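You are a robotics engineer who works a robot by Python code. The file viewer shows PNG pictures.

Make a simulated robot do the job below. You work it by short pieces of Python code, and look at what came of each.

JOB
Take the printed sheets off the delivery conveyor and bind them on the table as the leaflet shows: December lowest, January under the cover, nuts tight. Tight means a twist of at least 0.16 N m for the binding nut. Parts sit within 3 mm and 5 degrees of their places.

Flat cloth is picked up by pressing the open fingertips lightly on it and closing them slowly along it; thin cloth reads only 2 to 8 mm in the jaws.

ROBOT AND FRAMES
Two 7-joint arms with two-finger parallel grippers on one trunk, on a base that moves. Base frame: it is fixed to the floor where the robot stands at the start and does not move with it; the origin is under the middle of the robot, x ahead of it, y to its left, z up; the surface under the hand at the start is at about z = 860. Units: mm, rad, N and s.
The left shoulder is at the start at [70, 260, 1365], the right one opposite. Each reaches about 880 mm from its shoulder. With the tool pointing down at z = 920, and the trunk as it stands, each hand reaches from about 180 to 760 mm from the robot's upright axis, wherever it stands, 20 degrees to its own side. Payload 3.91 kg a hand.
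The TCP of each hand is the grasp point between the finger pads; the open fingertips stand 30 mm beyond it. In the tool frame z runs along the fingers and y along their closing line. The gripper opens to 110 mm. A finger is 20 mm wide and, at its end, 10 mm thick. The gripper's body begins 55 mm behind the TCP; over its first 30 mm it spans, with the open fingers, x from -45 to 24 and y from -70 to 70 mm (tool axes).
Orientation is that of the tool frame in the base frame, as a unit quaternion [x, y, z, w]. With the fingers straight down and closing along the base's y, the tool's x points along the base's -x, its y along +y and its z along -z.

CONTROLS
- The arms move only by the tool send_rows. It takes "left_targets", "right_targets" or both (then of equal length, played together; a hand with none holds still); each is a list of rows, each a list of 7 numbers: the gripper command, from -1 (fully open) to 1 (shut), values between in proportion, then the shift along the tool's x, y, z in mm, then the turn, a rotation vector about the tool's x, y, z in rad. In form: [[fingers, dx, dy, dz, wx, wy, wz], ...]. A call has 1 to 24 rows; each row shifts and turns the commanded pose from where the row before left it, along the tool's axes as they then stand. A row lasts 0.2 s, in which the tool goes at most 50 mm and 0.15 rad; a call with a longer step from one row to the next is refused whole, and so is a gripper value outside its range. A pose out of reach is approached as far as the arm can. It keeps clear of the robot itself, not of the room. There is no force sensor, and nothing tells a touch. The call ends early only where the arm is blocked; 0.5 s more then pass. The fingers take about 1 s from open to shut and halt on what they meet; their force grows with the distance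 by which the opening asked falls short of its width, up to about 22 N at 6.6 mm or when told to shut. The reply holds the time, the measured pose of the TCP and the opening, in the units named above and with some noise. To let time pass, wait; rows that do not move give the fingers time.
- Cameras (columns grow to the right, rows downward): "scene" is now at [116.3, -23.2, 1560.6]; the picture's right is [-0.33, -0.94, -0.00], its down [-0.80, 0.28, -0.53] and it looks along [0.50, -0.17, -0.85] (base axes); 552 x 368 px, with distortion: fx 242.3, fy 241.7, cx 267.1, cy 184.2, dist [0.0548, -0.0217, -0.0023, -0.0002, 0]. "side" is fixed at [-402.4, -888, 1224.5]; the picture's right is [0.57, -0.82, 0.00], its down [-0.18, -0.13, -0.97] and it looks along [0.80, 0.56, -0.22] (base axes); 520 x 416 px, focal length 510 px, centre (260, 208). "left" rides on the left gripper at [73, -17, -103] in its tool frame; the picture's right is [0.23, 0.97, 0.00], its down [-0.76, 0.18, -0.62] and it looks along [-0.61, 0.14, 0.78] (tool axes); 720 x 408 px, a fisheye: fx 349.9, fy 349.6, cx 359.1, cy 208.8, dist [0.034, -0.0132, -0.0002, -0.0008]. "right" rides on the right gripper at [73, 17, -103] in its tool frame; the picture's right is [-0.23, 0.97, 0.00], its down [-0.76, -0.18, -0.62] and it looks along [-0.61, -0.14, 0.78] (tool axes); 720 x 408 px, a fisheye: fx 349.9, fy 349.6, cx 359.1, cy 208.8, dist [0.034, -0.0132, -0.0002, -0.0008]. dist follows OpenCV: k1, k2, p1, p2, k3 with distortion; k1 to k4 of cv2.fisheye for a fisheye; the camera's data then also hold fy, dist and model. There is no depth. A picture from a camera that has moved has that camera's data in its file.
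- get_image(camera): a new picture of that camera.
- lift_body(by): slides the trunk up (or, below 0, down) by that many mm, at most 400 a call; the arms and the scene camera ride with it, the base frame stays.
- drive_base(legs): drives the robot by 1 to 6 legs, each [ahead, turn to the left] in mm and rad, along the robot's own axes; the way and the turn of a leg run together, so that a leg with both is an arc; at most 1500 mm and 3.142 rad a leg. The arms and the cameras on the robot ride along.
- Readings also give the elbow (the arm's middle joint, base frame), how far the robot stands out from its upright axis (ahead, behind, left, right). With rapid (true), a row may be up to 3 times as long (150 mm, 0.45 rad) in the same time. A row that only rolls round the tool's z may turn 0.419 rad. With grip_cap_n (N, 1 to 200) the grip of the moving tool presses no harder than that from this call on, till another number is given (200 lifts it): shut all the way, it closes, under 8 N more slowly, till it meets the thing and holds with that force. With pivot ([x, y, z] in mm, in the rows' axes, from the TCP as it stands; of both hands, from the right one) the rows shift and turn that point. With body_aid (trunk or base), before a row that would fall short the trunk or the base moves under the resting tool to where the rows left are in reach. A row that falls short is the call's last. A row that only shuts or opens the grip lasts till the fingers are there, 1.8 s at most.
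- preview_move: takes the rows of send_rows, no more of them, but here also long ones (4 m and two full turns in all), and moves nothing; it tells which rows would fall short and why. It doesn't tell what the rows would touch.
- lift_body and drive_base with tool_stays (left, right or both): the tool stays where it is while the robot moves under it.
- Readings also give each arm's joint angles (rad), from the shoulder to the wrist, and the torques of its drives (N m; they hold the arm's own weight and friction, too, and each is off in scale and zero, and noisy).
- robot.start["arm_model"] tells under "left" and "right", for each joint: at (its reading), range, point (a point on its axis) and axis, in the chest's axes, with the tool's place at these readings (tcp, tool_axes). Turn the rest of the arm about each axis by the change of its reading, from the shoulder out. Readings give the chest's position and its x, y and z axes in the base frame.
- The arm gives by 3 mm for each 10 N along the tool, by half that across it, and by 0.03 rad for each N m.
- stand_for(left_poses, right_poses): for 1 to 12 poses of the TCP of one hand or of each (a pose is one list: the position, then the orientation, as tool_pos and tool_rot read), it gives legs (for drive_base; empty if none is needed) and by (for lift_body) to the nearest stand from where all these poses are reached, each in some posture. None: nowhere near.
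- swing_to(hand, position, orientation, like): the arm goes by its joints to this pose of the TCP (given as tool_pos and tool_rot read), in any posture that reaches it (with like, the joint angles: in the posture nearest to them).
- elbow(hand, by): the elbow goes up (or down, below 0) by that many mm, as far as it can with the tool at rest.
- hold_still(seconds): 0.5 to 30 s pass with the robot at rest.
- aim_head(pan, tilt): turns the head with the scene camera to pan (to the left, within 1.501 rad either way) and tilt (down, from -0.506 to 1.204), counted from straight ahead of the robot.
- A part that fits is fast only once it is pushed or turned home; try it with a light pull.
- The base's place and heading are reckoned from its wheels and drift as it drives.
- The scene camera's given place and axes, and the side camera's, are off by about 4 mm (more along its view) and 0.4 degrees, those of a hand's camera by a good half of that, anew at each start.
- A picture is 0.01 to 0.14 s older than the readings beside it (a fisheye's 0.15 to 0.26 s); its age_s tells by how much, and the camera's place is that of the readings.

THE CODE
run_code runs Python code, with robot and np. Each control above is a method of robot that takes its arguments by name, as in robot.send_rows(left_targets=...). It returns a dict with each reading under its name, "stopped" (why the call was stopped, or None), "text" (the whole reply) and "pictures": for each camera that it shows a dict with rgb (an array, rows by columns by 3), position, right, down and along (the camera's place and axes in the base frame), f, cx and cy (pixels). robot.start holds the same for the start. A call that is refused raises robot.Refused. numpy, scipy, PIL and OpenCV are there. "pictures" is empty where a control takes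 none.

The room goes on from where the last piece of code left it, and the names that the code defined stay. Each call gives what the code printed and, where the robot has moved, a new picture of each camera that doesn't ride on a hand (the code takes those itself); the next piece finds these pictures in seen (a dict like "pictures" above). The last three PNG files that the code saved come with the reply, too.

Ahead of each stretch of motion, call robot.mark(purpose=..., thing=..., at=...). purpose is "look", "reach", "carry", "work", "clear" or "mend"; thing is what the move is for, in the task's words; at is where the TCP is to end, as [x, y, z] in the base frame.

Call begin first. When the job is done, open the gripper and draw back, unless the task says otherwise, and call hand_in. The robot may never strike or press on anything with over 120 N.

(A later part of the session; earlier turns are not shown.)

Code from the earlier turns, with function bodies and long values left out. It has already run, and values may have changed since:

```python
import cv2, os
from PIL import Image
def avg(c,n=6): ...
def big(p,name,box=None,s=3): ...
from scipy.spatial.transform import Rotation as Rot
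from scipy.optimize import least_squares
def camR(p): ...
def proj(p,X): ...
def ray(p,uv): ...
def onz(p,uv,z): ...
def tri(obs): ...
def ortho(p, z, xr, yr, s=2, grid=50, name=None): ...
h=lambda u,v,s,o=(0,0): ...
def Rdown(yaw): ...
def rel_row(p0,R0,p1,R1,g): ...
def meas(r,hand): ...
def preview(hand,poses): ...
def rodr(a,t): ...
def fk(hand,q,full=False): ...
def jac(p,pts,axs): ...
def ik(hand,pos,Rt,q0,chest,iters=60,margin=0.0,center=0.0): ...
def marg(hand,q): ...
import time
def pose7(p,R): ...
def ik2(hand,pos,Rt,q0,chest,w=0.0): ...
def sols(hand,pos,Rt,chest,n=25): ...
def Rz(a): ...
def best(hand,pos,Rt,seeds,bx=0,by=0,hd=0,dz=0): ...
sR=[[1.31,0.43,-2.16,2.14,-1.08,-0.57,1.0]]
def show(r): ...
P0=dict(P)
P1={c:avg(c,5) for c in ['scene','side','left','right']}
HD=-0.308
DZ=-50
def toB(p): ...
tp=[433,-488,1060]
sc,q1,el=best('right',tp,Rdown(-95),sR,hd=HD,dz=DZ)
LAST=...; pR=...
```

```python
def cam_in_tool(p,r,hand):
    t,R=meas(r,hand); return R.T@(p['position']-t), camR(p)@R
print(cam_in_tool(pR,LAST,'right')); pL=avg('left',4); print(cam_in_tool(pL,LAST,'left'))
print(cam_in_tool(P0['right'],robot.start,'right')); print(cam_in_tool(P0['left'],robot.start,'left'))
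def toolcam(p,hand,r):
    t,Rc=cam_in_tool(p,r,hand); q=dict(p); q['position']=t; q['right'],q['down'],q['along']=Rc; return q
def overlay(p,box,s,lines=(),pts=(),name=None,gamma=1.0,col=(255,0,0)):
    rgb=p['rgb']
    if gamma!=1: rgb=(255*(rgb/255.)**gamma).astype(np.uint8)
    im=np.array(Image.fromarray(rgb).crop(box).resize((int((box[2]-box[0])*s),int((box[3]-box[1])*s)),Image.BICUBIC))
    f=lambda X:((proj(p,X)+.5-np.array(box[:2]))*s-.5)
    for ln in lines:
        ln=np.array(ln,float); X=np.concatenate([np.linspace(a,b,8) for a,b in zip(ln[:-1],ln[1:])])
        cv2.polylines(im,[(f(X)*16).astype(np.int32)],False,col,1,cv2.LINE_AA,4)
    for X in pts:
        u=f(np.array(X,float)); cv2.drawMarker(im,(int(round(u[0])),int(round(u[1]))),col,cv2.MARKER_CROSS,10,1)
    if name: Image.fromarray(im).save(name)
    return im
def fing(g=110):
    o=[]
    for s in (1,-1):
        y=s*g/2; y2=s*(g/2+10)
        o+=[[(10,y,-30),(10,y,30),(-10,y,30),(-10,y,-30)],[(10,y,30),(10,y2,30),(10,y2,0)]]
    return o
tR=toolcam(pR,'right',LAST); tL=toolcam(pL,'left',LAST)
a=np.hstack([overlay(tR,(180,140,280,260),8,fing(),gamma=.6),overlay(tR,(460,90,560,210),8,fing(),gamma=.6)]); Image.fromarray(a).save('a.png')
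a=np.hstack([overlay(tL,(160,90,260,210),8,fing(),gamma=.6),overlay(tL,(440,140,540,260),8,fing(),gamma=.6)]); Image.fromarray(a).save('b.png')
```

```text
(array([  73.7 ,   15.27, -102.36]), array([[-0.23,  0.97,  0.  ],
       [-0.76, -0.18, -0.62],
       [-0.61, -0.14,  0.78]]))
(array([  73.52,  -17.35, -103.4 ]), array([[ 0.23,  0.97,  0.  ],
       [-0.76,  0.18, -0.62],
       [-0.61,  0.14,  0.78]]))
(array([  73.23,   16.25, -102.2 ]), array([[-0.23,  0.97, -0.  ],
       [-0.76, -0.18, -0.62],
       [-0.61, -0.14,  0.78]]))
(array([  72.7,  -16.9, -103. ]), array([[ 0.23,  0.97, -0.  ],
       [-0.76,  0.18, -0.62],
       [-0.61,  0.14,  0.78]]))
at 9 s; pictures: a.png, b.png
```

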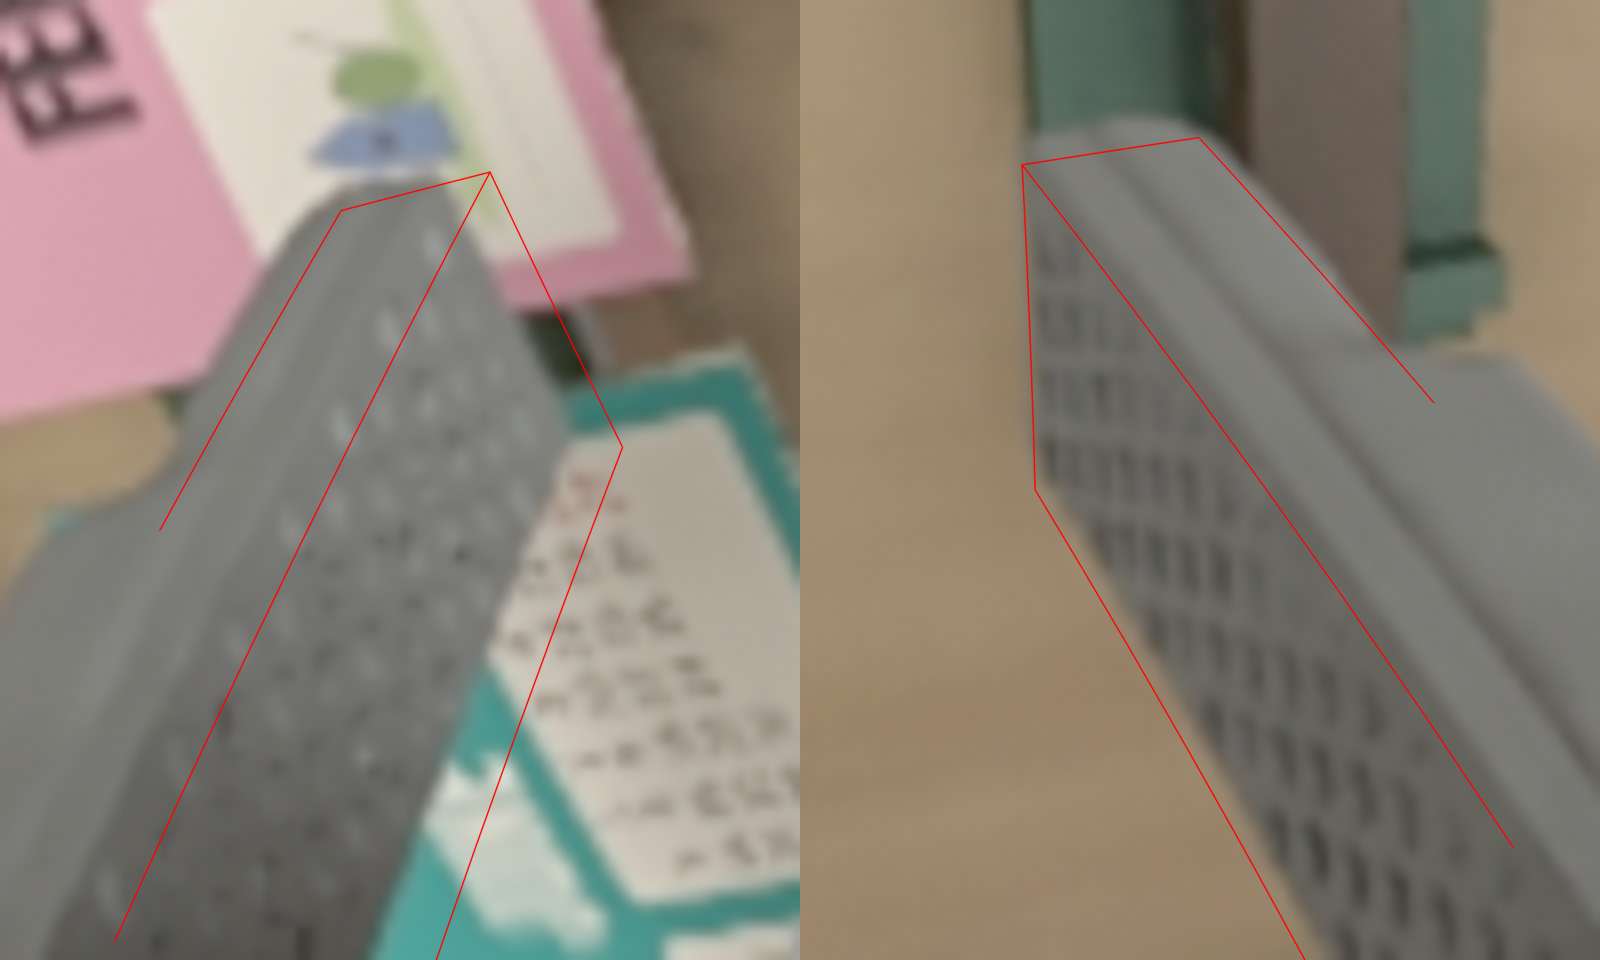

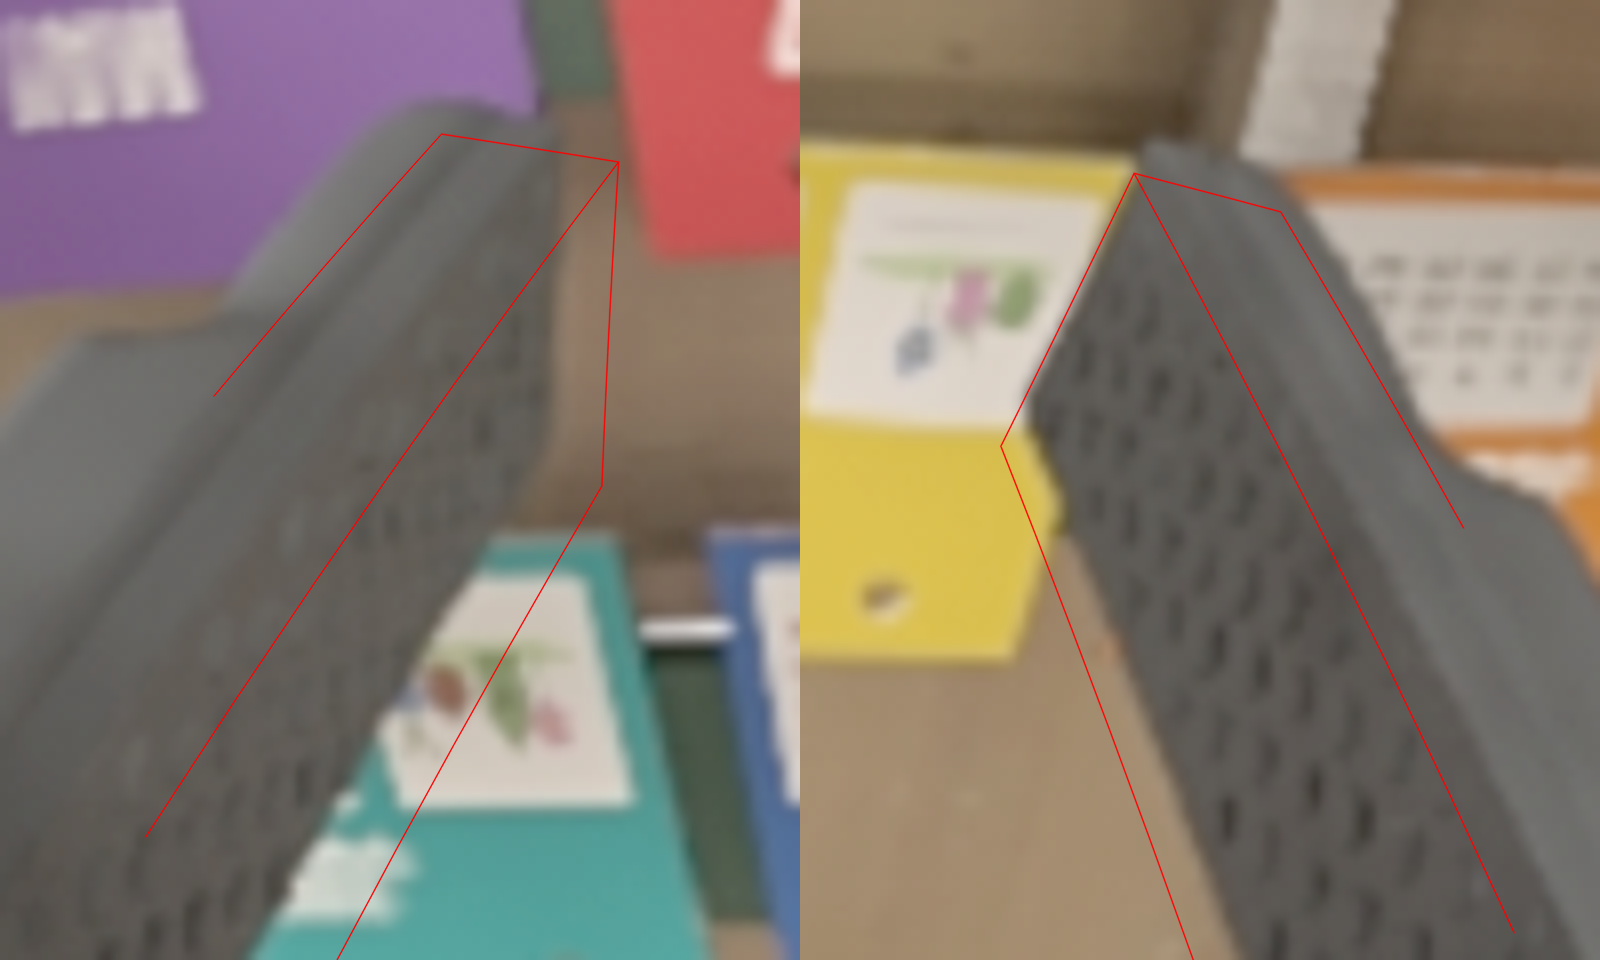

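```python
from scipy.ndimage import map_coordinates, gaussian_filter1d
SW,SL,HU,HV,HR=95.,130.,34.8,40.,3.5
def sheet_pts(sw=None,sl=None,hu=None,hr=None):
    sw=sw or SW; sl=sl or SL; hu=hu or HU; hr=hr or HR
    X=[];N=[];G=[]
    for v in np.linspace(-60,60,31):
        X+=[(sw/2,v,0),(-sw/2,v,0)]; N+=[(1,0,0),(-1,0,0)]; G+=[0,1]
    for u in np.linspace(-43,43,23):
        X+=[(u,sl/2,0),(u,-sl/2,0)]; N+=[(0,1,0),(0,-1,0)]; G+=[2,3]
    for k,s in enumerate((1,-1)):
        for a in np.arange(24)*np.pi/12:
            X.append((hu+hr*np.cos(a),s*HV+hr*np.sin(a),0)); N.append((-np.cos(a),-np.sin(a),0)); G.append(4+k)
    return np.array(X,float),np.array(N,float),np.array(G)
def poseR(x): return Rz(x[3])@rodr(np.array([0,1.,0]),x[4])@rodr(np.array([1.,0,0]),x[5])
def sample(rgb,uv): return np.stack([map_coordinates(rgb[...,c].astype(np.float32),[uv[...,1],uv[...,0]],order=1,mode='nearest') for c in range(3)],-1)
def gmask(p,hand,gap):
    # pixels hidden by the hand's own body and fingers
    m=np.zeros(p['rgb'].shape[:2],np.uint8); t=TC[hand]
    for s in (1,-1):
        for z0,z1,th in ((0,31,12),(-56,3,20)):
            B=np.array([(x,s*y,z) for x in(-11,11) for y in (gap/2-.5,gap/2+th) for z in np.linspace(z0,z1,6)])
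            cv2.fillConvexPoly(m,cv2.convexHull(proj(t,B).astype(np.int32)),1)
    poly=np.array([(90,408),(100,345),(128,280),(220,280),(590,212),(645,212),(660,290),(720,408)])
    if hand=='left': poly[:,0]=718-poly[:,0]; poly[:,1]-=4
    cv2.fillPoly(m,[poly],1); return cv2.dilate(m,np.ones((5,5),np.uint8))
def edges(p,W,Nw,rg,mask=None,thr=14,inside=2.0):
    s=np.arange(-rg,rg+.01,0.1); uv=proj(p,W[:,None]+s[None,:,None]*Nw[:,None]); C=sample(p['rgb'],uv)
    H,Wd=p['rgb'].shape[:2]
    ok=(uv[...,0].min(1)>1)&(uv[...,0].max(1)<Wd-2)&(uv[...,1].min(1)>1)&(uv[...,1].max(1)<H-2)
    if mask is not None: ok&=~(mask[np.clip(uv[...,1].astype(int),0,H-1),np.clip(uv[...,0].astype(int),0,Wd-1)].any(1))
    g=np.linalg.norm(gaussian_filter1d(C,3.5,axis=1,order=1,mode='nearest'),axis=2)*10
    off=np.zeros(len(W))
    for i in range(len(W)):
        if not ok[i]: continue
        gi=g[i]; pk=[j for j in range(2,len(s)-2) if gi[j]>=gi[j-1] and gi[j]>gi[j+1] and gi[j]>max(thr,0.4*gi.max())]
        if not pk: ok[i]=False; continue
        off[i]=s[pk[0]]
    return off,ok
def fit_sheet(p,x0,free=(0,1,3),mask=None,rgs=(4,2.5,1.8,1.8),name=None,dims=False,groups=None):
    x=np.array(x0,float); free=list(free); dm=np.array([SW,SL,HU,HR])
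    for rg in rgs:
        X,N,G=sheet_pts(*dm); R=poseR(x); W=X@R.T+x[:3]; Nw=N@R.T
        off,ok=edges(p,W,Nw,rg,mask)
        if groups is not None: ok&=np.isin(G,groups)
        if rg>3: ok&=G<4
        E=W+off[:,None]*Nw; D_=E-p['position']
        def res(v,full=False):
            y=x.copy(); y[free]=v[:len(free)]; R=poseR(y); n=R[:,2]
            Q=p['position']+D_*(((y[:3]-p['position'])@n)/(D_@n))[:,None]; Q=(Q-y[:3])@R
            Xm=sheet_pts(*v[len(free):])[0] if dims and rg<3 else X
            e=((Q-Xm)*N).sum(1); return e if full else e[ok]
        v0=np.r_[x[free],dm] if dims and rg<3 else x[free]
        s=least_squares(res,v0,loss='cauchy',f_scale=0.3 if rg<3 else 0.8,x_scale='jac'); e=res(s.x,True); x[free]=s.x[:len(free)]
        if dims and rg<3: dm=s.x[len(free):]
    info=' '.join(f"{'TBLRlr'[k]}:{(ok&(G==k)).sum()}/{np.median(e[ok&(G==k)]) if (ok&(G==k)).any() else 0:.2f}" for k in range(6))+f' mad {np.median(np.abs(e[ok])):.2f}'
    if dims: info+=f' dims {dm}'
    # centres of the holes from their own rims
    hs=[]; R=poseR(x)
    for k in (4,5):
        m=ok&(G==k); c=np.zeros(2)
        if m.sum()>=10:
            A=np.c_[N[m][:,:2],np.ones(m.sum())]; c=least_squares(lambda v:A@v-e[m],np.zeros(3),loss='cauchy',f_scale=0.3).x[:2]
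        hs.append(c)
    info+=f' holeoff {hs[0]} {hs[1]}'
    if name:
        uv=proj(p,E[ok]); b=np.r_[np.maximum(uv.min(0)-15,0),np.minimum(uv.max(0)+15,p['rgb'].shape[1::-1])].astype(int); sc=min(6,1300/(b[2]-b[0]),950/(b[3]-b[1]))
        a=np.linspace(0,2*np.pi,17); lines=[np.array([(1,1,0),(1,-1,0),(-1,-1,0),(-1,1,0),(1,1,0)])*[dm[0]/2,dm[1]/2,0]]+[np.c_[dm[2]+dm[3]*np.cos(a),s_*HV+dm[3]*np.sin(a),0*a] for s_ in(1,-1)]
        overlay(p,tuple(b),sc,[l@R.T+x[:3] for l in lines],name=name,col=(0,255,0))
    return x,info
TC={'right':dict(tR),'left':dict(tL)}
TC['right']['position']=np.array([73,16.8,-102.7]); TC['left']['position']=np.array([73,-16.8,-102.7])
x,info=fit_sheet(pR,[435,-491.5,918.5,np.radians(-5.5),0,0],free=(0,1,3),mask=gmask(pR,'right',110),dims=True,name='a.png'); print(x,np.degrees(x[3]),info)
for pp,nm,x0 in [(P0['right'],'dec',[434,-489,918.5,-.096,0,0]),(P0['right'],'may',[446,-347,918.5,-.07,0,0])]:
    x,info=fit_sheet(pp,x0,mask=gmask(pp,'right',110),dims=True); print(nm,x,np.degrees(x[3]),info)
for pp,nm,x0 in [(P1['left'],'cov',[455,-206,918.5,-.08,0,0]),(P1['left'],'nov',[468,-65,918.5,-.1,0,0])]:
    x,info=fit_sheet(pp,x0,mask=gmask(pp,'left',110),dims=True); print(nm,x,np.degrees(x[3]),info)
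```

```text
[ 435.35 -491.35  918.5    -0.1     0.      0.  ] -5.4782904515529705 T:31/-0.01 B:26/-0.01 L:23/0.01 R:0/0.00 l:24/0.09 r:24/-0.10 mad 0.10 dims [ 95.27 130.34  34.88   3.39] holeoff [-0.04 -0.06] [0.07 0.07]
dec [ 434.38 -488.95  918.5    -0.09    0.      0.  ] -5.142557472587594 T:31/0.01 B:31/0.00 L:23/0.00 R:23/-0.10 l:24/-0.05 r:24/0.00 mad 0.11 dims [ 94.8  129.95  34.78   3.33] holeoff [-0.01 -0.23] [-0.01  0.08]
may [ 446.31 -347.12  918.5    -0.08    0.      0.  ] -4.5112205328267985 T:10/0.01 B:31/-0.00 L:22/-0.01 R:23/-0.01 l:24/0.00 r:24/-0.00 mad 0.20 dims [ 94.45 130.44  34.85   3.27] holeoff [-0.02 -0.17] [0.01 0.14]
cov [ 456.36 -207.25  918.5    -0.08    0.      0.  ] -4.866726740036254 T:31/-0.00 B:31/0.01 L:23/0.15 R:19/0.01 l:24/0.00 r:24/-0.08 mad 0.19 dims [ 95.02 130.52  34.47   3.28] holeoff [-0.2   0.07] [ 0.29 -0.24]
nov [468.39 -64.89 918.5   -0.11   0.     0.  ] -6.123823763797768 T:4/0.00 B:31/0.01 L:23/0.02 R:23/-0.09 l:24/0.05 r:24/-0.04 mad 0.20 dims [ 94.89 129.8   35.1    3.36] holeoff [-0.07 -0.41] [0.1  0.14]
at 9 s; pictures: a.png
```

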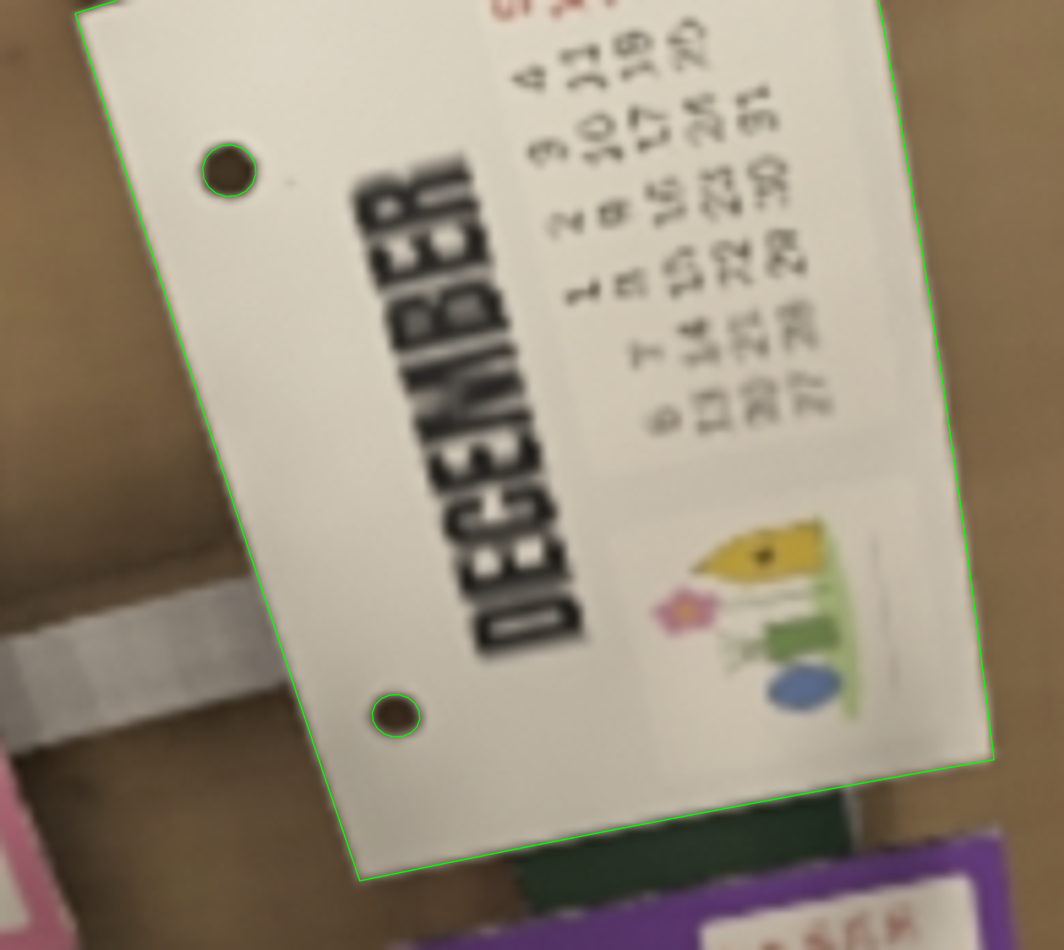

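```python
from scipy.spatial.transform import Slerp
def grip_cmd(gap): return float(np.clip(1-2*gap/110.,-1,1))
def path(p0,R0,wps,vmax=40,acc=14,rad=30,vend=None,wmax=0.14):
    # wps: list of (pos,R); corners rounded, speed ramps up and down. Returns poses, one a row
    Pp=[np.array(p0,float)]+[np.array(w[0],float) for w in wps]; Rs=[R0]+[w[1] for w in wps]
    rr=[0]+[(w[2] if len(w)>2 else rad) for w in wps]
    pts=[Pp[0]]; us=[0.]
    for i in range(1,len(Pp)):
        if i<len(Pp)-1:
            la=np.linalg.norm(Pp[i]-Pp[i-1])+1e-9; lb=np.linalg.norm(Pp[i+1]-Pp[i])+1e-9
            fa=min(rr[i]/la,0.5 if i>1 else 0.8); fb=min(rr[i]/lb,0.5 if i<len(Pp)-2 else 0.8)
            A=Pp[i]+(Pp[i-1]-Pp[i])*fa; B=Pp[i]+(Pp[i+1]-Pp[i])*fb
            for t in np.linspace(0,1,15): pts.append((1-t)**2*A+2*t*(1-t)*Pp[i]+t*t*B); us.append((1-t)**2*(i-fa)+2*t*(1-t)*i+t*t*(i+fb))
        else: pts.append(Pp[i]); us.append(float(i))
    pts=np.array(pts); us=np.maximum.accumulate(np.array(us))+np.arange(len(us))*1e-9; us=np.clip(us,0,len(Pp)-1)
    ud=np.unique(np.r_[np.linspace(0,len(Pp)-1,400),us]); D=np.stack([np.interp(ud,us,pts[:,k]) for k in range(3)],1)
    sl=Slerp(np.arange(len(Rs)),Rot.from_matrix(Rs)); RD=sl(ud)
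    ds=np.maximum(np.linalg.norm(np.diff(D,axis=0),axis=1),(RD[:-1].inv()*RD[1:]).magnitude()*vmax/wmax); s=np.r_[0,np.cumsum(ds)]; Ltot=s[-1]
    if Ltot<1e-6: return [(Pp[-1],Rs[-1])]
    sg=np.linspace(0,Ltot,2001); mid=(sg[1:]+sg[:-1])/2
    v=np.minimum(vmax,np.minimum(np.sqrt(2*acc*mid),np.sqrt(2*(vend or acc)*(Ltot-mid)))); T=np.r_[0,np.cumsum(np.diff(sg)/v)]
    n=max(1,int(np.ceil(T[-1]))); ss=np.interp(np.linspace(0,T[-1],n+1)[1:],T,sg); uu=np.interp(ss,s,ud); uu[-1]=ud[-1]
    return [(np.array([np.interp(u,ud,D[:,k]) for k in range(3)]),sl(u).as_matrix()) for u in uu]
CMD={'right':(np.array([433,-488,1060.]),Rdown(-95)),'left':(np.array([433.5,-143.5,1155.6]),Rdown(180+np.degrees(-0.3105)))}
GR={'right':-1.,'left':-1.}
LOG=[]
def mkrows(hand,poses):
    p,R=CMD[hand]; rows=[]
    for q,Q,g in poses:
        rows.append(rel_row(p,R,q,Q,g)); p,R=np.array(q,float),Q
    return rows
def G(poses,g,g2=None,f0=0,f1=1):
    n=len(poses); return [(p,R,g if g2 is None else g+(g2-g)*float(np.clip(((i+1)/n-f0)/(f1-f0),0,1))) for i,(p,R) in enumerate(poses)]
def send(right=None,left=None,quiet=False,**kw):
    global LAST
    seq={h_:list(s) for h_,s in (('right',right),('left',left)) if s}
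    n=max(len(s) for s in seq.values())
    for s in seq.values(): s+=[s[-1]]*(n-len(s))
    for a in range(0,n,24):
        args={h_+'_targets':mkrows(h_,s[a:a+24]) for h_,s in seq.items()}
        r=robot.send_rows(**args,**kw); LAST=r
        for h_,s in seq.items(): e=s[a:a+24][-1]; CMD[h_]=(np.array(e[0],float),e[1]); GR[h_]=e[2]
        bad=False
        for h_ in seq:
            p,R=meas(r,h_); d=p-CMD[h_][0]; w=Rot.from_matrix(R@CMD[h_][1].T).as_rotvec()
            if not quiet or r['stopped']: print(f"{h_} t={r['t']} pos {p} err {d} rot(mrad) {w*1000} gap {r[h_+'_finger_gap']} q {np.array(r[h_+'_joint angles'])} chest z {r['chest position'][2]}")
            bad|=np.linalg.norm(d)>12
        if r['stopped'] or bad: print('STOPPED',r['stopped'],r['text']); raise RuntimeError('stopped')
    return r
def go(hand,wps,**kw): return path(*CMD[hand],wps,**kw)
def chk(hand,poses):
    rows=mkrows(hand,[(p[0],p[1],-1) for p in poses][::max(1,int(np.ceil(len(poses)/23)))]+[(poses[-1][0],poses[-1][1],-1)]); print(hand,'preview:',robot.preview_move(**{hand+'_targets':rows})['text'])
ZS=918.5
xd=np.array([435.35,-491.35]); Rd=Rdown(-95.5)
pr=go('right',[([*xd,975],Rd),([*xd,ZS+30-7],Rd)],vmax=30,vend=6)
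pl=go('left',[([468.4,-65,1060],Rdown(-96.1))])
chk('right',pr); chk('left',pl); print(len(pr),len(pl))
```

```text
right preview: every row is in reach
left preview: every row is in reach
8 16
at 9 s; pictures: scene, side
```

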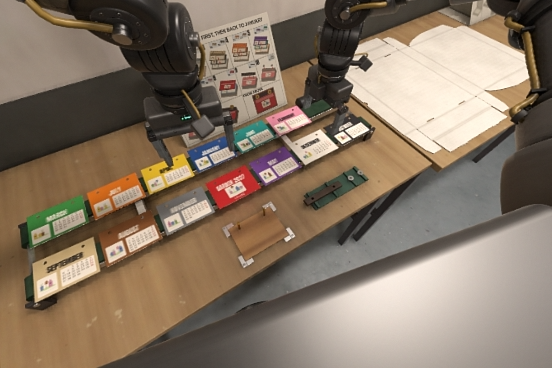

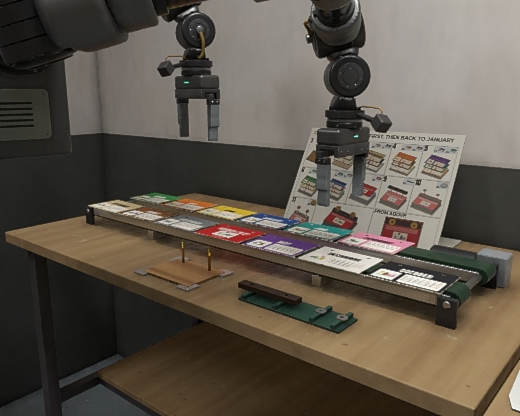

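```python
robot.mark(purpose='reach',thing='December sheet',at=[435.4,-491.4,941.5])
pr=go('right',[([*xd,975],Rd),([*xd,ZS+30-7],Rd)],vmax=12,acc=6,vend=3)
r=send(right=G(pr,-1),left=G(pl,-1))
def snap(hand,n=3):
    time.sleep(0.3); p=avg(hand,n); p['cmd']=CMD[hand]; p['read']=meas(LAST,hand); p['gap']=LAST[hand+'_finger_gap']; LOG.append((hand,p)); return p
for h_ in ('right','left'):
    p=snap(h_); print(h_,'cam in cmd',CMD[h_][1].T@(p['position']-CMD[h_][0]),'in read',cam_in_tool(p,LAST,h_)[0])
    if h_=='right': pR=p
    else: pL=p
x,info=fit_sheet(pR,[435,-491.5,918.5,np.radians(-5.5),0,0],free=(0,1,2,3),mask=gmask(pR,'right',110)); print(x,np.degrees(x[3]),info)
xn,info=fit_sheet(pL,[468.4,-65,918.5,np.radians(-6.1),0,0],free=(0,1,2,3),mask=gmask(pL,'left',110)); print(xn,np.degrees(xn[3]),info)
big(pR,'a.png',None,2); big(pL,'b.png',None,2); big(avg('side',3),'c.png',(300,180,440,300),8)
```

```text
right t=12.6 pos [ 436.1 -491.4  940.5] err [ 0.75 -0.05 -1.  ] rot(mrad) [ 2.69 -2.96 -0.25] gap 109.9 q [ 1.64  0.6  -2.18  1.46 -1.    0.11  0.66] chest z 1324.3
left t=12.6 pos [ 469.2  -63.5 1059.9] err [ 0.8  1.5 -0.1] rot(mrad) [2.98 2.67 1.75] gap 110.0 q [ 1.92  0.14 -2.09  1.91 -1.02  0.18 -1.22] chest z 1324.3
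right cam in cmd [  73.16   15.41 -103.4 ] in read [  72.88   15.86 -104.66]
left cam in cmd [  72.67  -19.23 -101.5 ] in read [  74.    -18.16 -101.85]
[ 435.32 -491.05  919.07   -0.09    0.      0.  ] -5.351342306231307 T:29/0.01 B:23/0.01 L:0/0.00 R:11/0.00 l:24/-0.08 r:24/-0.10 mad 0.08 holeoff [ 0.1  -0.08] [0.09 0.04]
numpy/_core/fromnumeric.py:3860: RuntimeWarning: Mean of empty slice.
  return _methods._mean(a, axis=axis, dtype=dtype,
numpy/_core/_methods.py:144: RuntimeWarning: invalid value encountered in scalar divide
  ret = ret.dtype.type(ret / rcount)
[ 425.5  -198.73 1161.5    -0.11    0.      0.  ] -6.259524470687728 T:0/0.00 B:0/0.00 L:0/0.00 R:0/0.00 l:0/0.00 r:0/0.00 mad nan holeoff [0. 0.] [0. 0.]
at 13 s; pictures: scene, side, a.png, b.png, c.png
```

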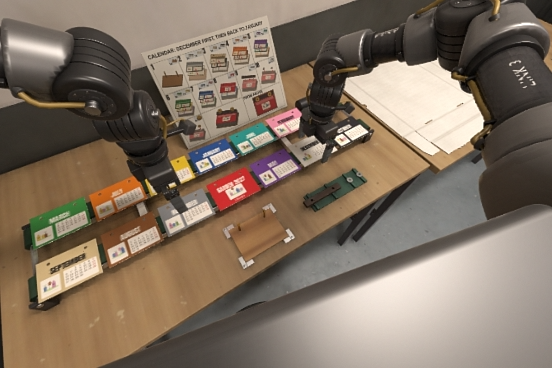

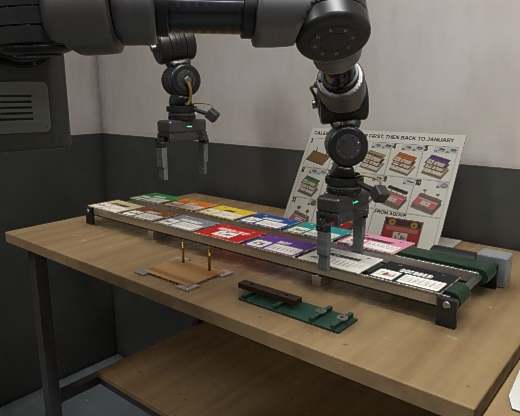

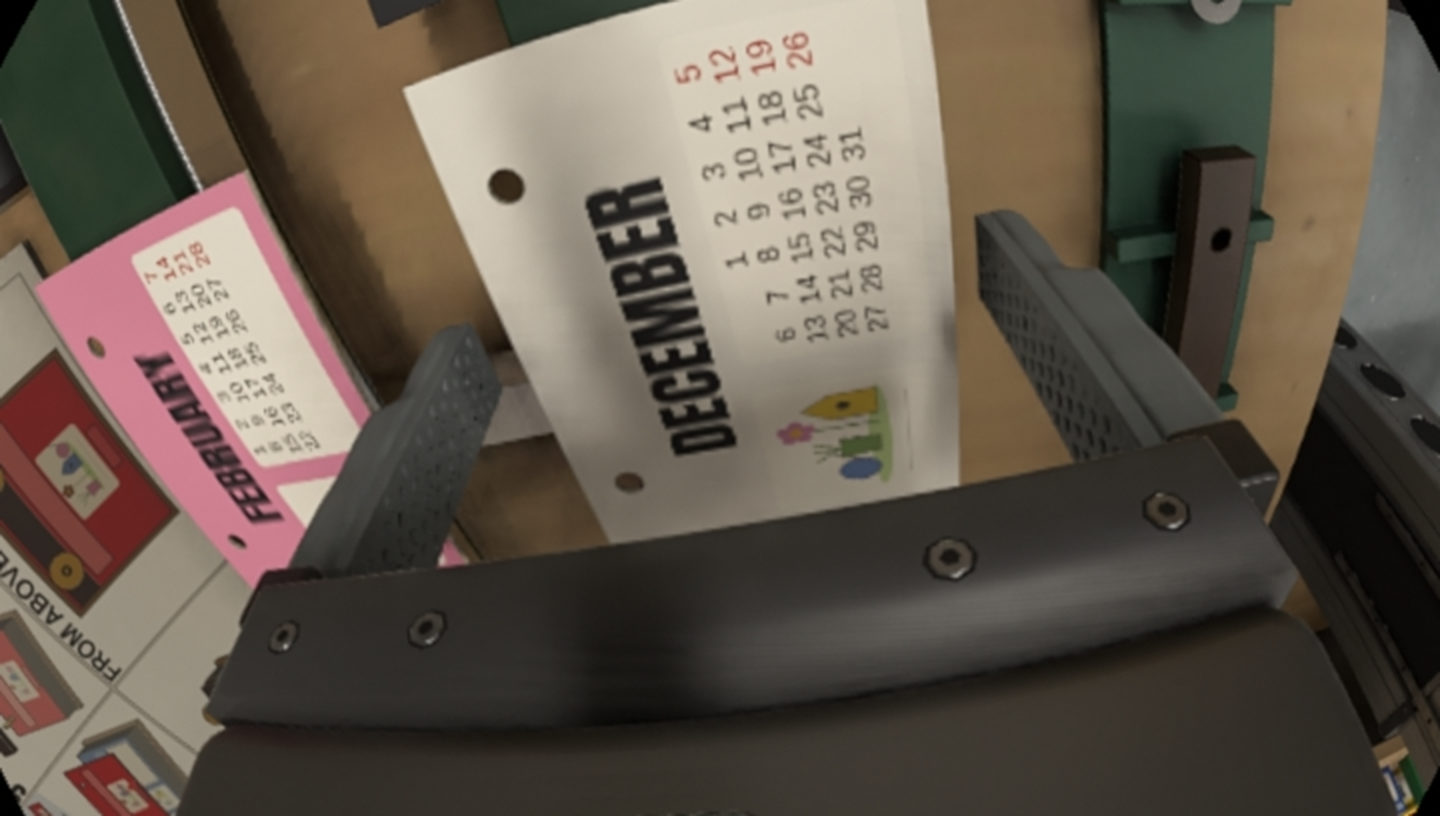

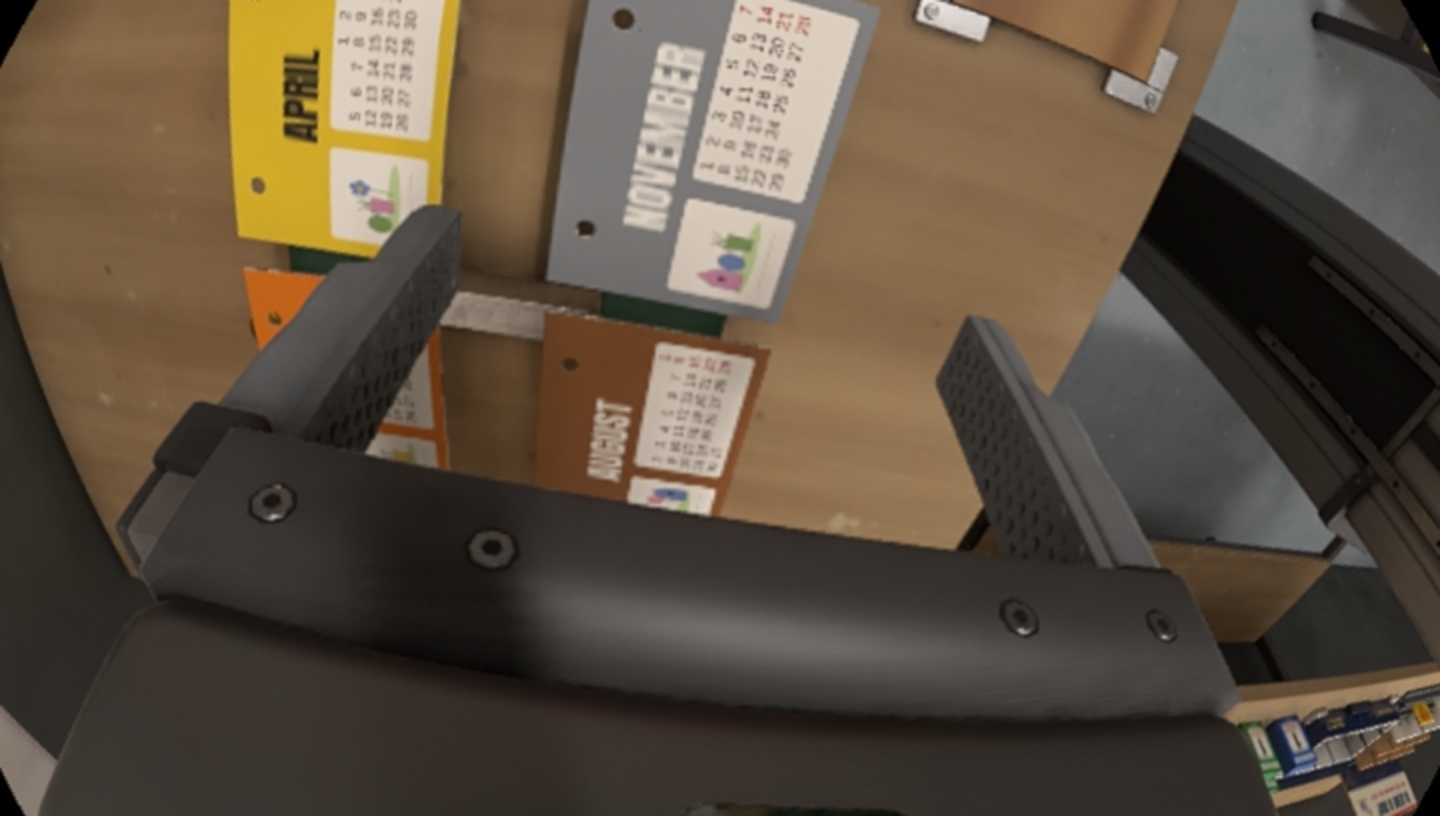

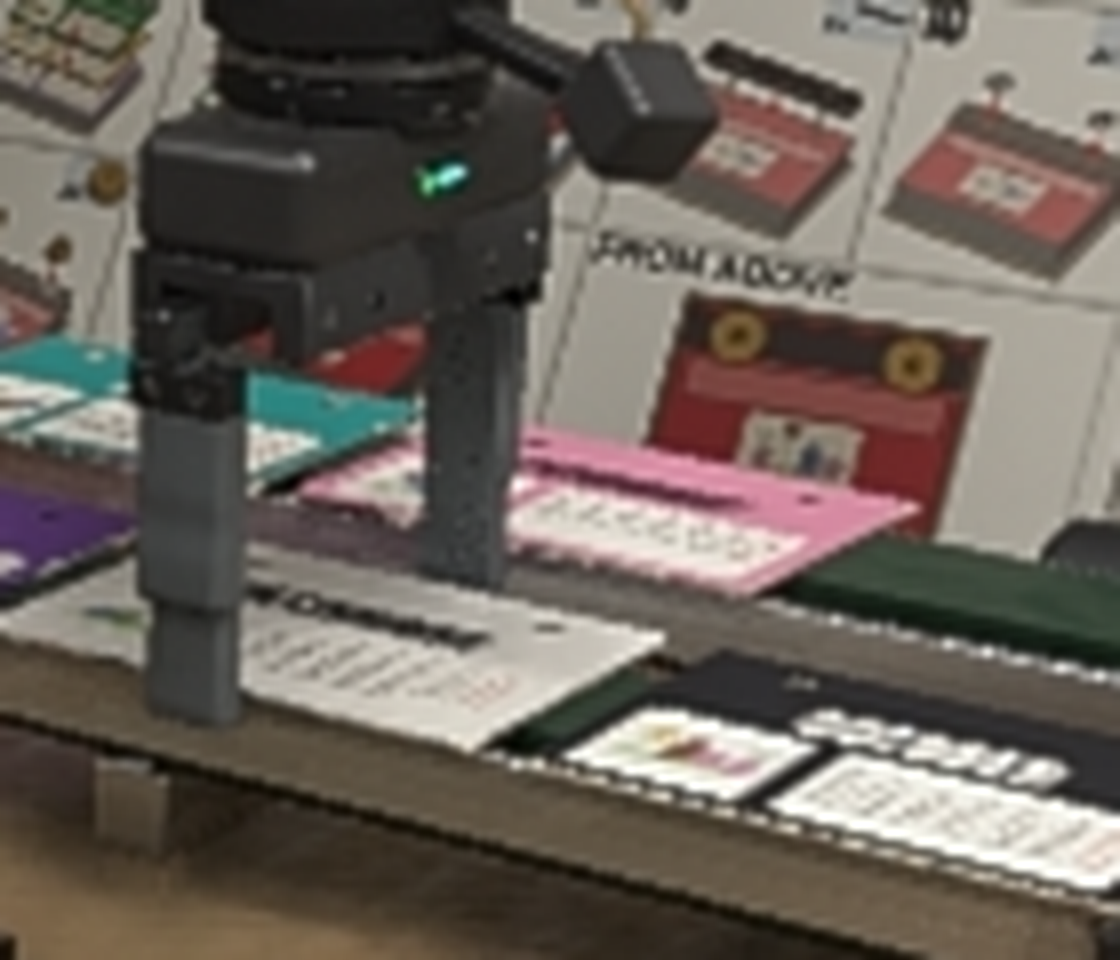

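```python
import inspect
_fit=fit_sheet
def fit_sheet2(p,x0,free=(0,1,3),**kw):
    x,info=_fit(p,x0,free=(0,1,3),mask=kw.get('mask'),rgs=(4,2.5),groups=kw.get('groups'))
    return _fit(p,x,free=free,rgs=(2.2,1.8,1.8),**kw)
xn,info=fit_sheet2(pL,[468.4,-65,918.5,np.radians(-6.1),0,0],free=(0,1,2,3),mask=gmask(pL,'left',110)); print(xn,np.degrees(xn[3]),info)
r=send(right=[(*CMD['right'],1.0)],grip_cap_n=12)
pR=snap('right')
x,info=fit_sheet2(pR,[435,-491.5,918.5,np.radians(-5.5),0,0],free=(0,1,2,3,4,5),mask=gmask(pR,'right',93)); print(x,np.degrees(x[3:]),info)
print(pR['position'],LOG[-3][1]['position'])
big(pR,'a.png',None,2)
```

```text
[467.46 -65.81 918.39  -0.11   0.     0.  ] -6.018638891854943 T:2/-0.14 B:0/0.00 L:17/0.02 R:0/0.00 l:1/-1.34 r:3/-1.38 mad 0.20 holeoff [0. 0.] [0. 0.]
right t=13.8 pos [ 436.2 -491.7  942.3] err [ 0.85 -0.35  0.8 ] rot(mrad) [ 2.69 -2.96 -0.25] gap 94.4 q [ 1.64  0.6  -2.18  1.46 -1.    0.11  0.66] chest z 1324.3
[ 436.68 -492.31  919.38   -0.09    0.02    0.  ] [-5.28  0.99  0.02] T:21/-0.00 B:16/-0.01 L:0/0.00 R:11/-0.00 l:24/-0.10 r:24/-0.10 mad 0.09 holeoff [0.03 0.  ] [-0.    0.02]
[ 413.  -563.7 1045.7] [ 413.  -562.7 1044.9]
at 14 s; pictures: scene, side, a.png
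```

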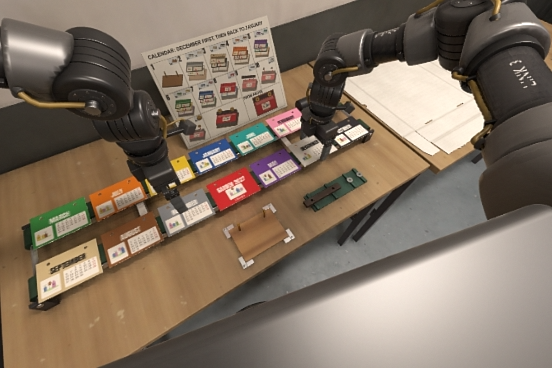

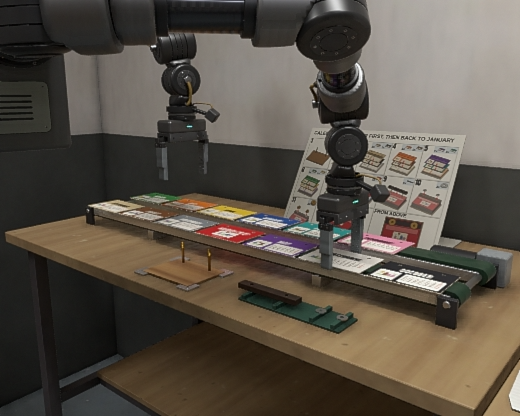

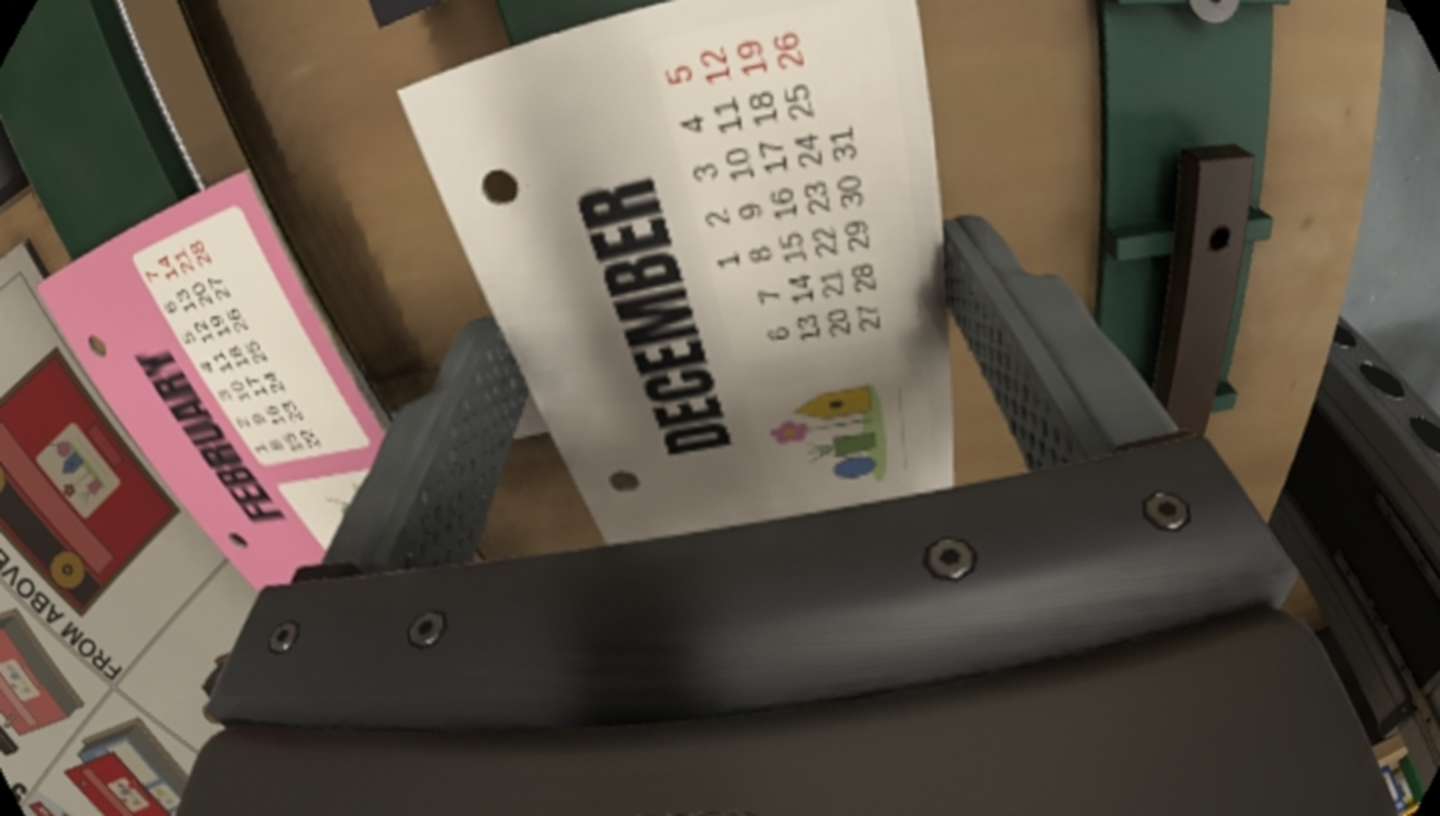

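```python
print(camR(LOG[-1][1])@camR(LOG[-3][1]).T*1000)
a=ortho(P1['right'],865,(250,400),(-290,-90),4,grid=20); b=ortho(pL,865,(250,400),(-290,-90),4,grid=20); c=ortho(P1['scene'],865,(250,400),(-290,-90),4,grid=20); d=ortho(P1['left'],865,(250,400),(-290,-90),4,grid=20)
Image.fromarray(np.vstack([np.hstack([a,b]),np.hstack([c,d])])).save('a.png')
big(P1['right'],'b.png',(640,0,720,50),16)
for nm,x0 in [('cov',[456,-203,918.5,-.08,0,0]),('nov',[468,-60,918.5,-.1,0,0]),('may',[446,-343,918.5,-.07,0,0])]:
    x,info=_fit(P1['scene'],x0,rgs=(8,6,5,5)); print(nm,x,info)
```

```text
[[1000.      2.5    -1.37]
 [  -2.5  1000.      1.18]
 [   1.38   -1.17 1000.  ]]
cov [ 457.54 -199.83  918.5    -0.09    0.      0.  ] T:1/1.08 B:31/0.02 L:21/0.31 R:18/0.19 l:0/0.00 r:0/0.00 mad 0.42 holeoff [0. 0.] [0. 0.]
nov [478.03 -57.37 918.5   -0.11   0.     0.  ] T:0/0.00 B:30/0.03 L:22/-0.11 R:17/-4.33 l:0/0.00 r:0/0.00 mad 0.42 holeoff [0. 0.] [0. 0.]
may [ 450.7  -342.85  918.5    -0.09    0.      0.  ] T:0/0.00 B:30/-0.10 L:16/-4.37 R:21/-4.13 l:0/0.00 r:0/0.00 mad 0.70 holeoff [0. 0.] [0. 0.]
at 14 s; pictures: a.png, b.png
```

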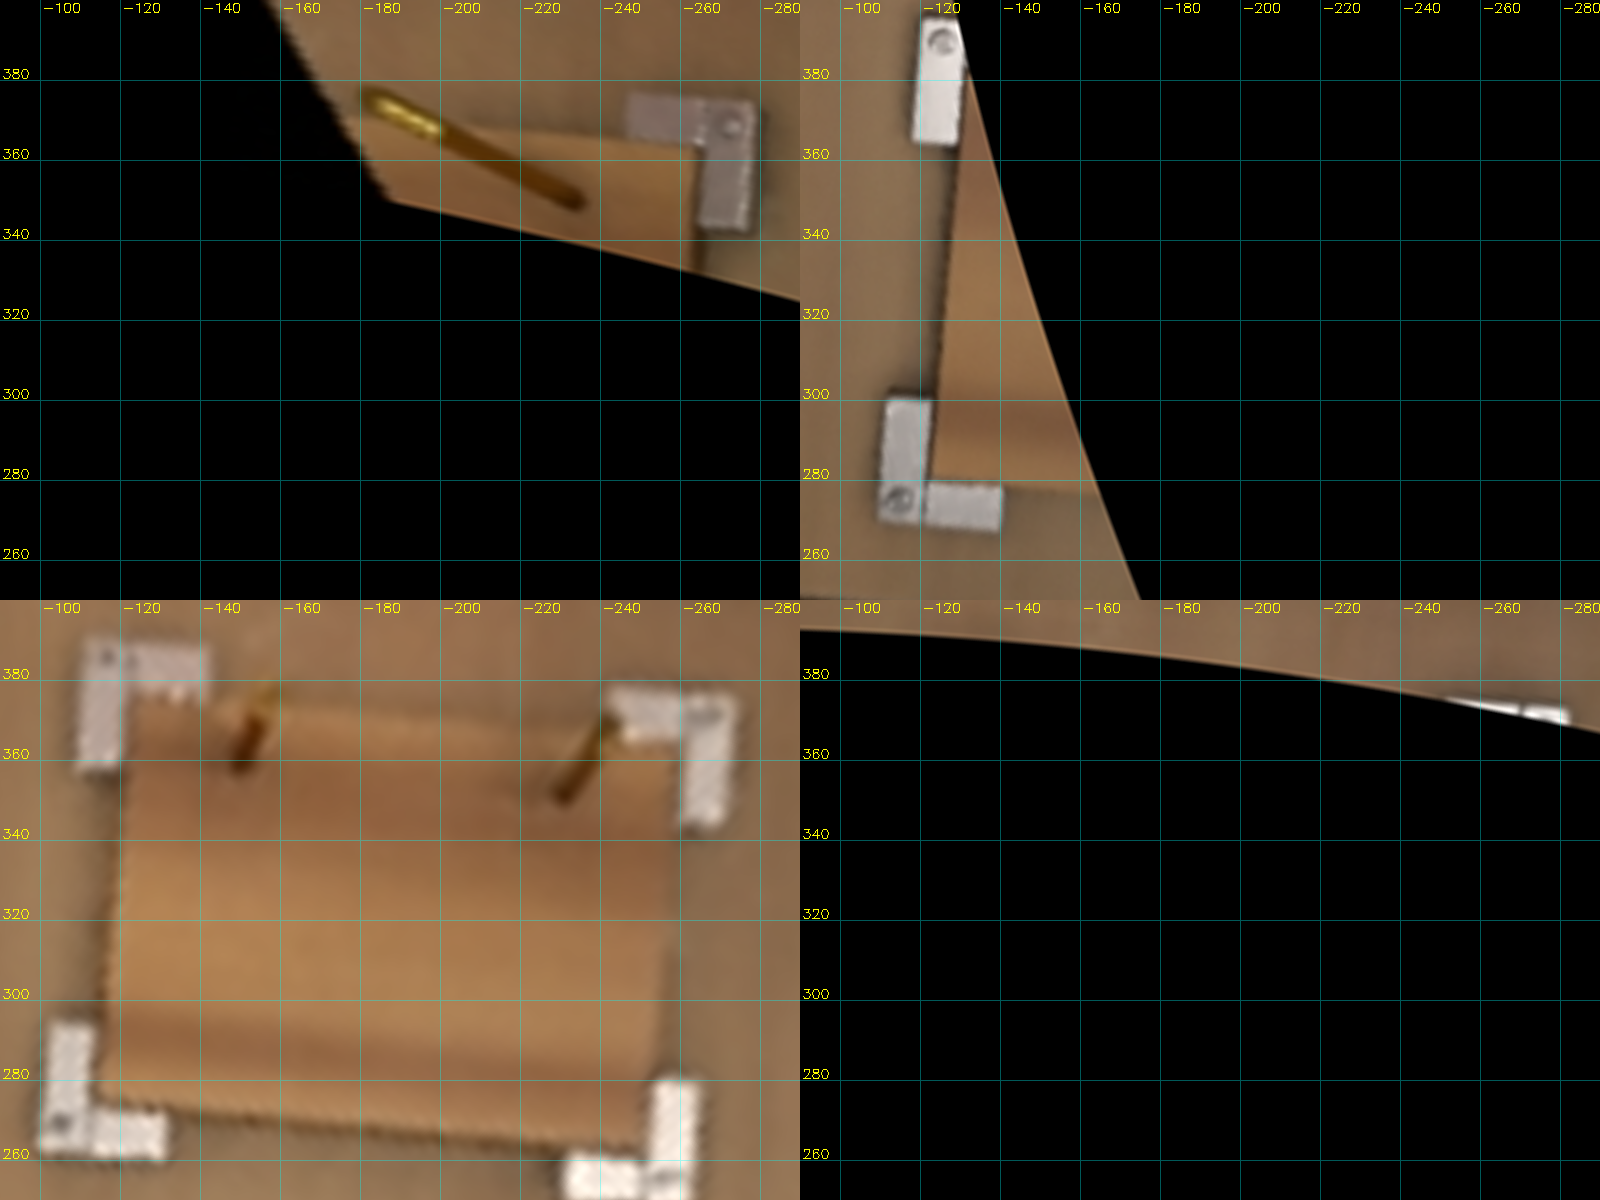

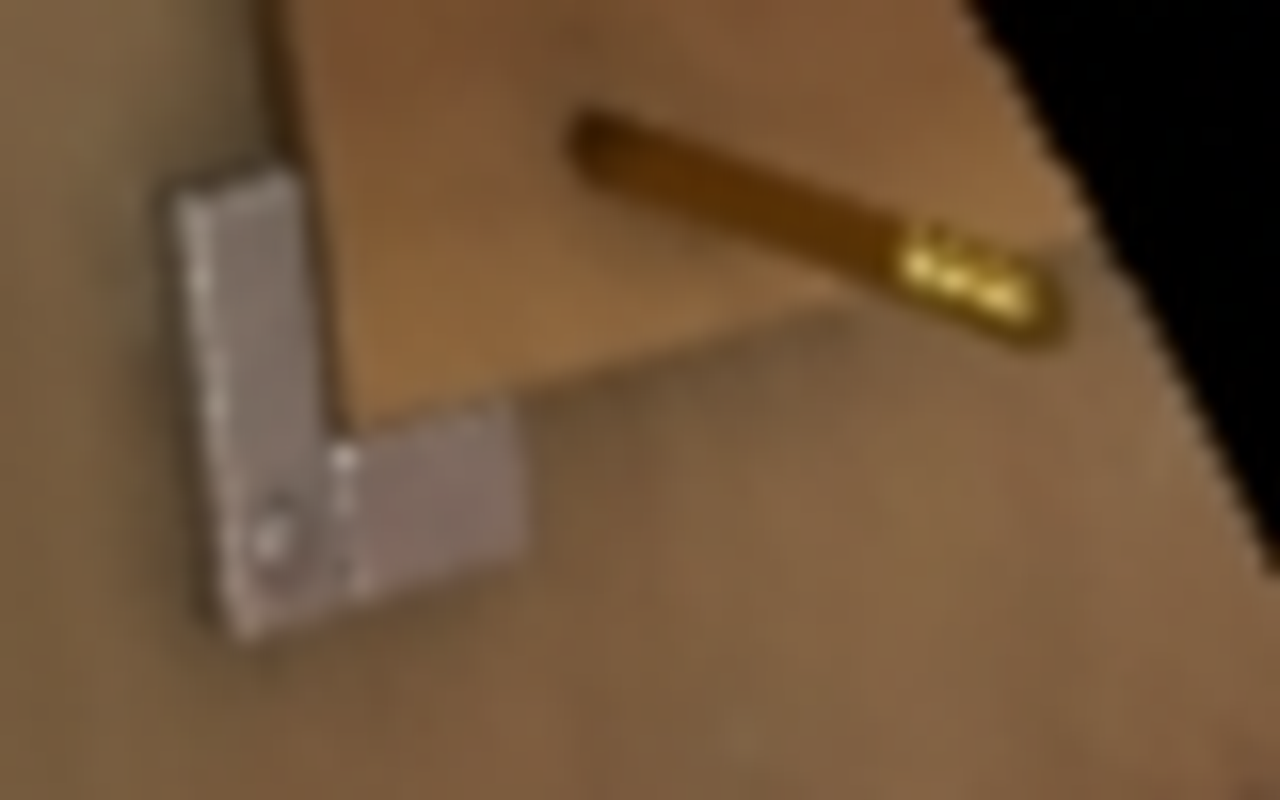

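```python
pL2=snap('left'); print(pL2['position'],pL['position'],CMD['left'][0], LAST['left_tool_pos'])
a=ortho(pL,918.5,(400,680),(-150,100),3,grid=20); b=ortho(pL2,918.5,(400,680),(-150,100),3,grid=20)
Image.fromarray(np.hstack([a,b])).save('a.png')
```

```text
[ 479.6 -139.4 1161.6] [ 479.8 -139.3 1161.5] [ 468.4  -65.  1060. ] [469.1, -63.5, 1060.0]
at 14 s; pictures: a.png
```

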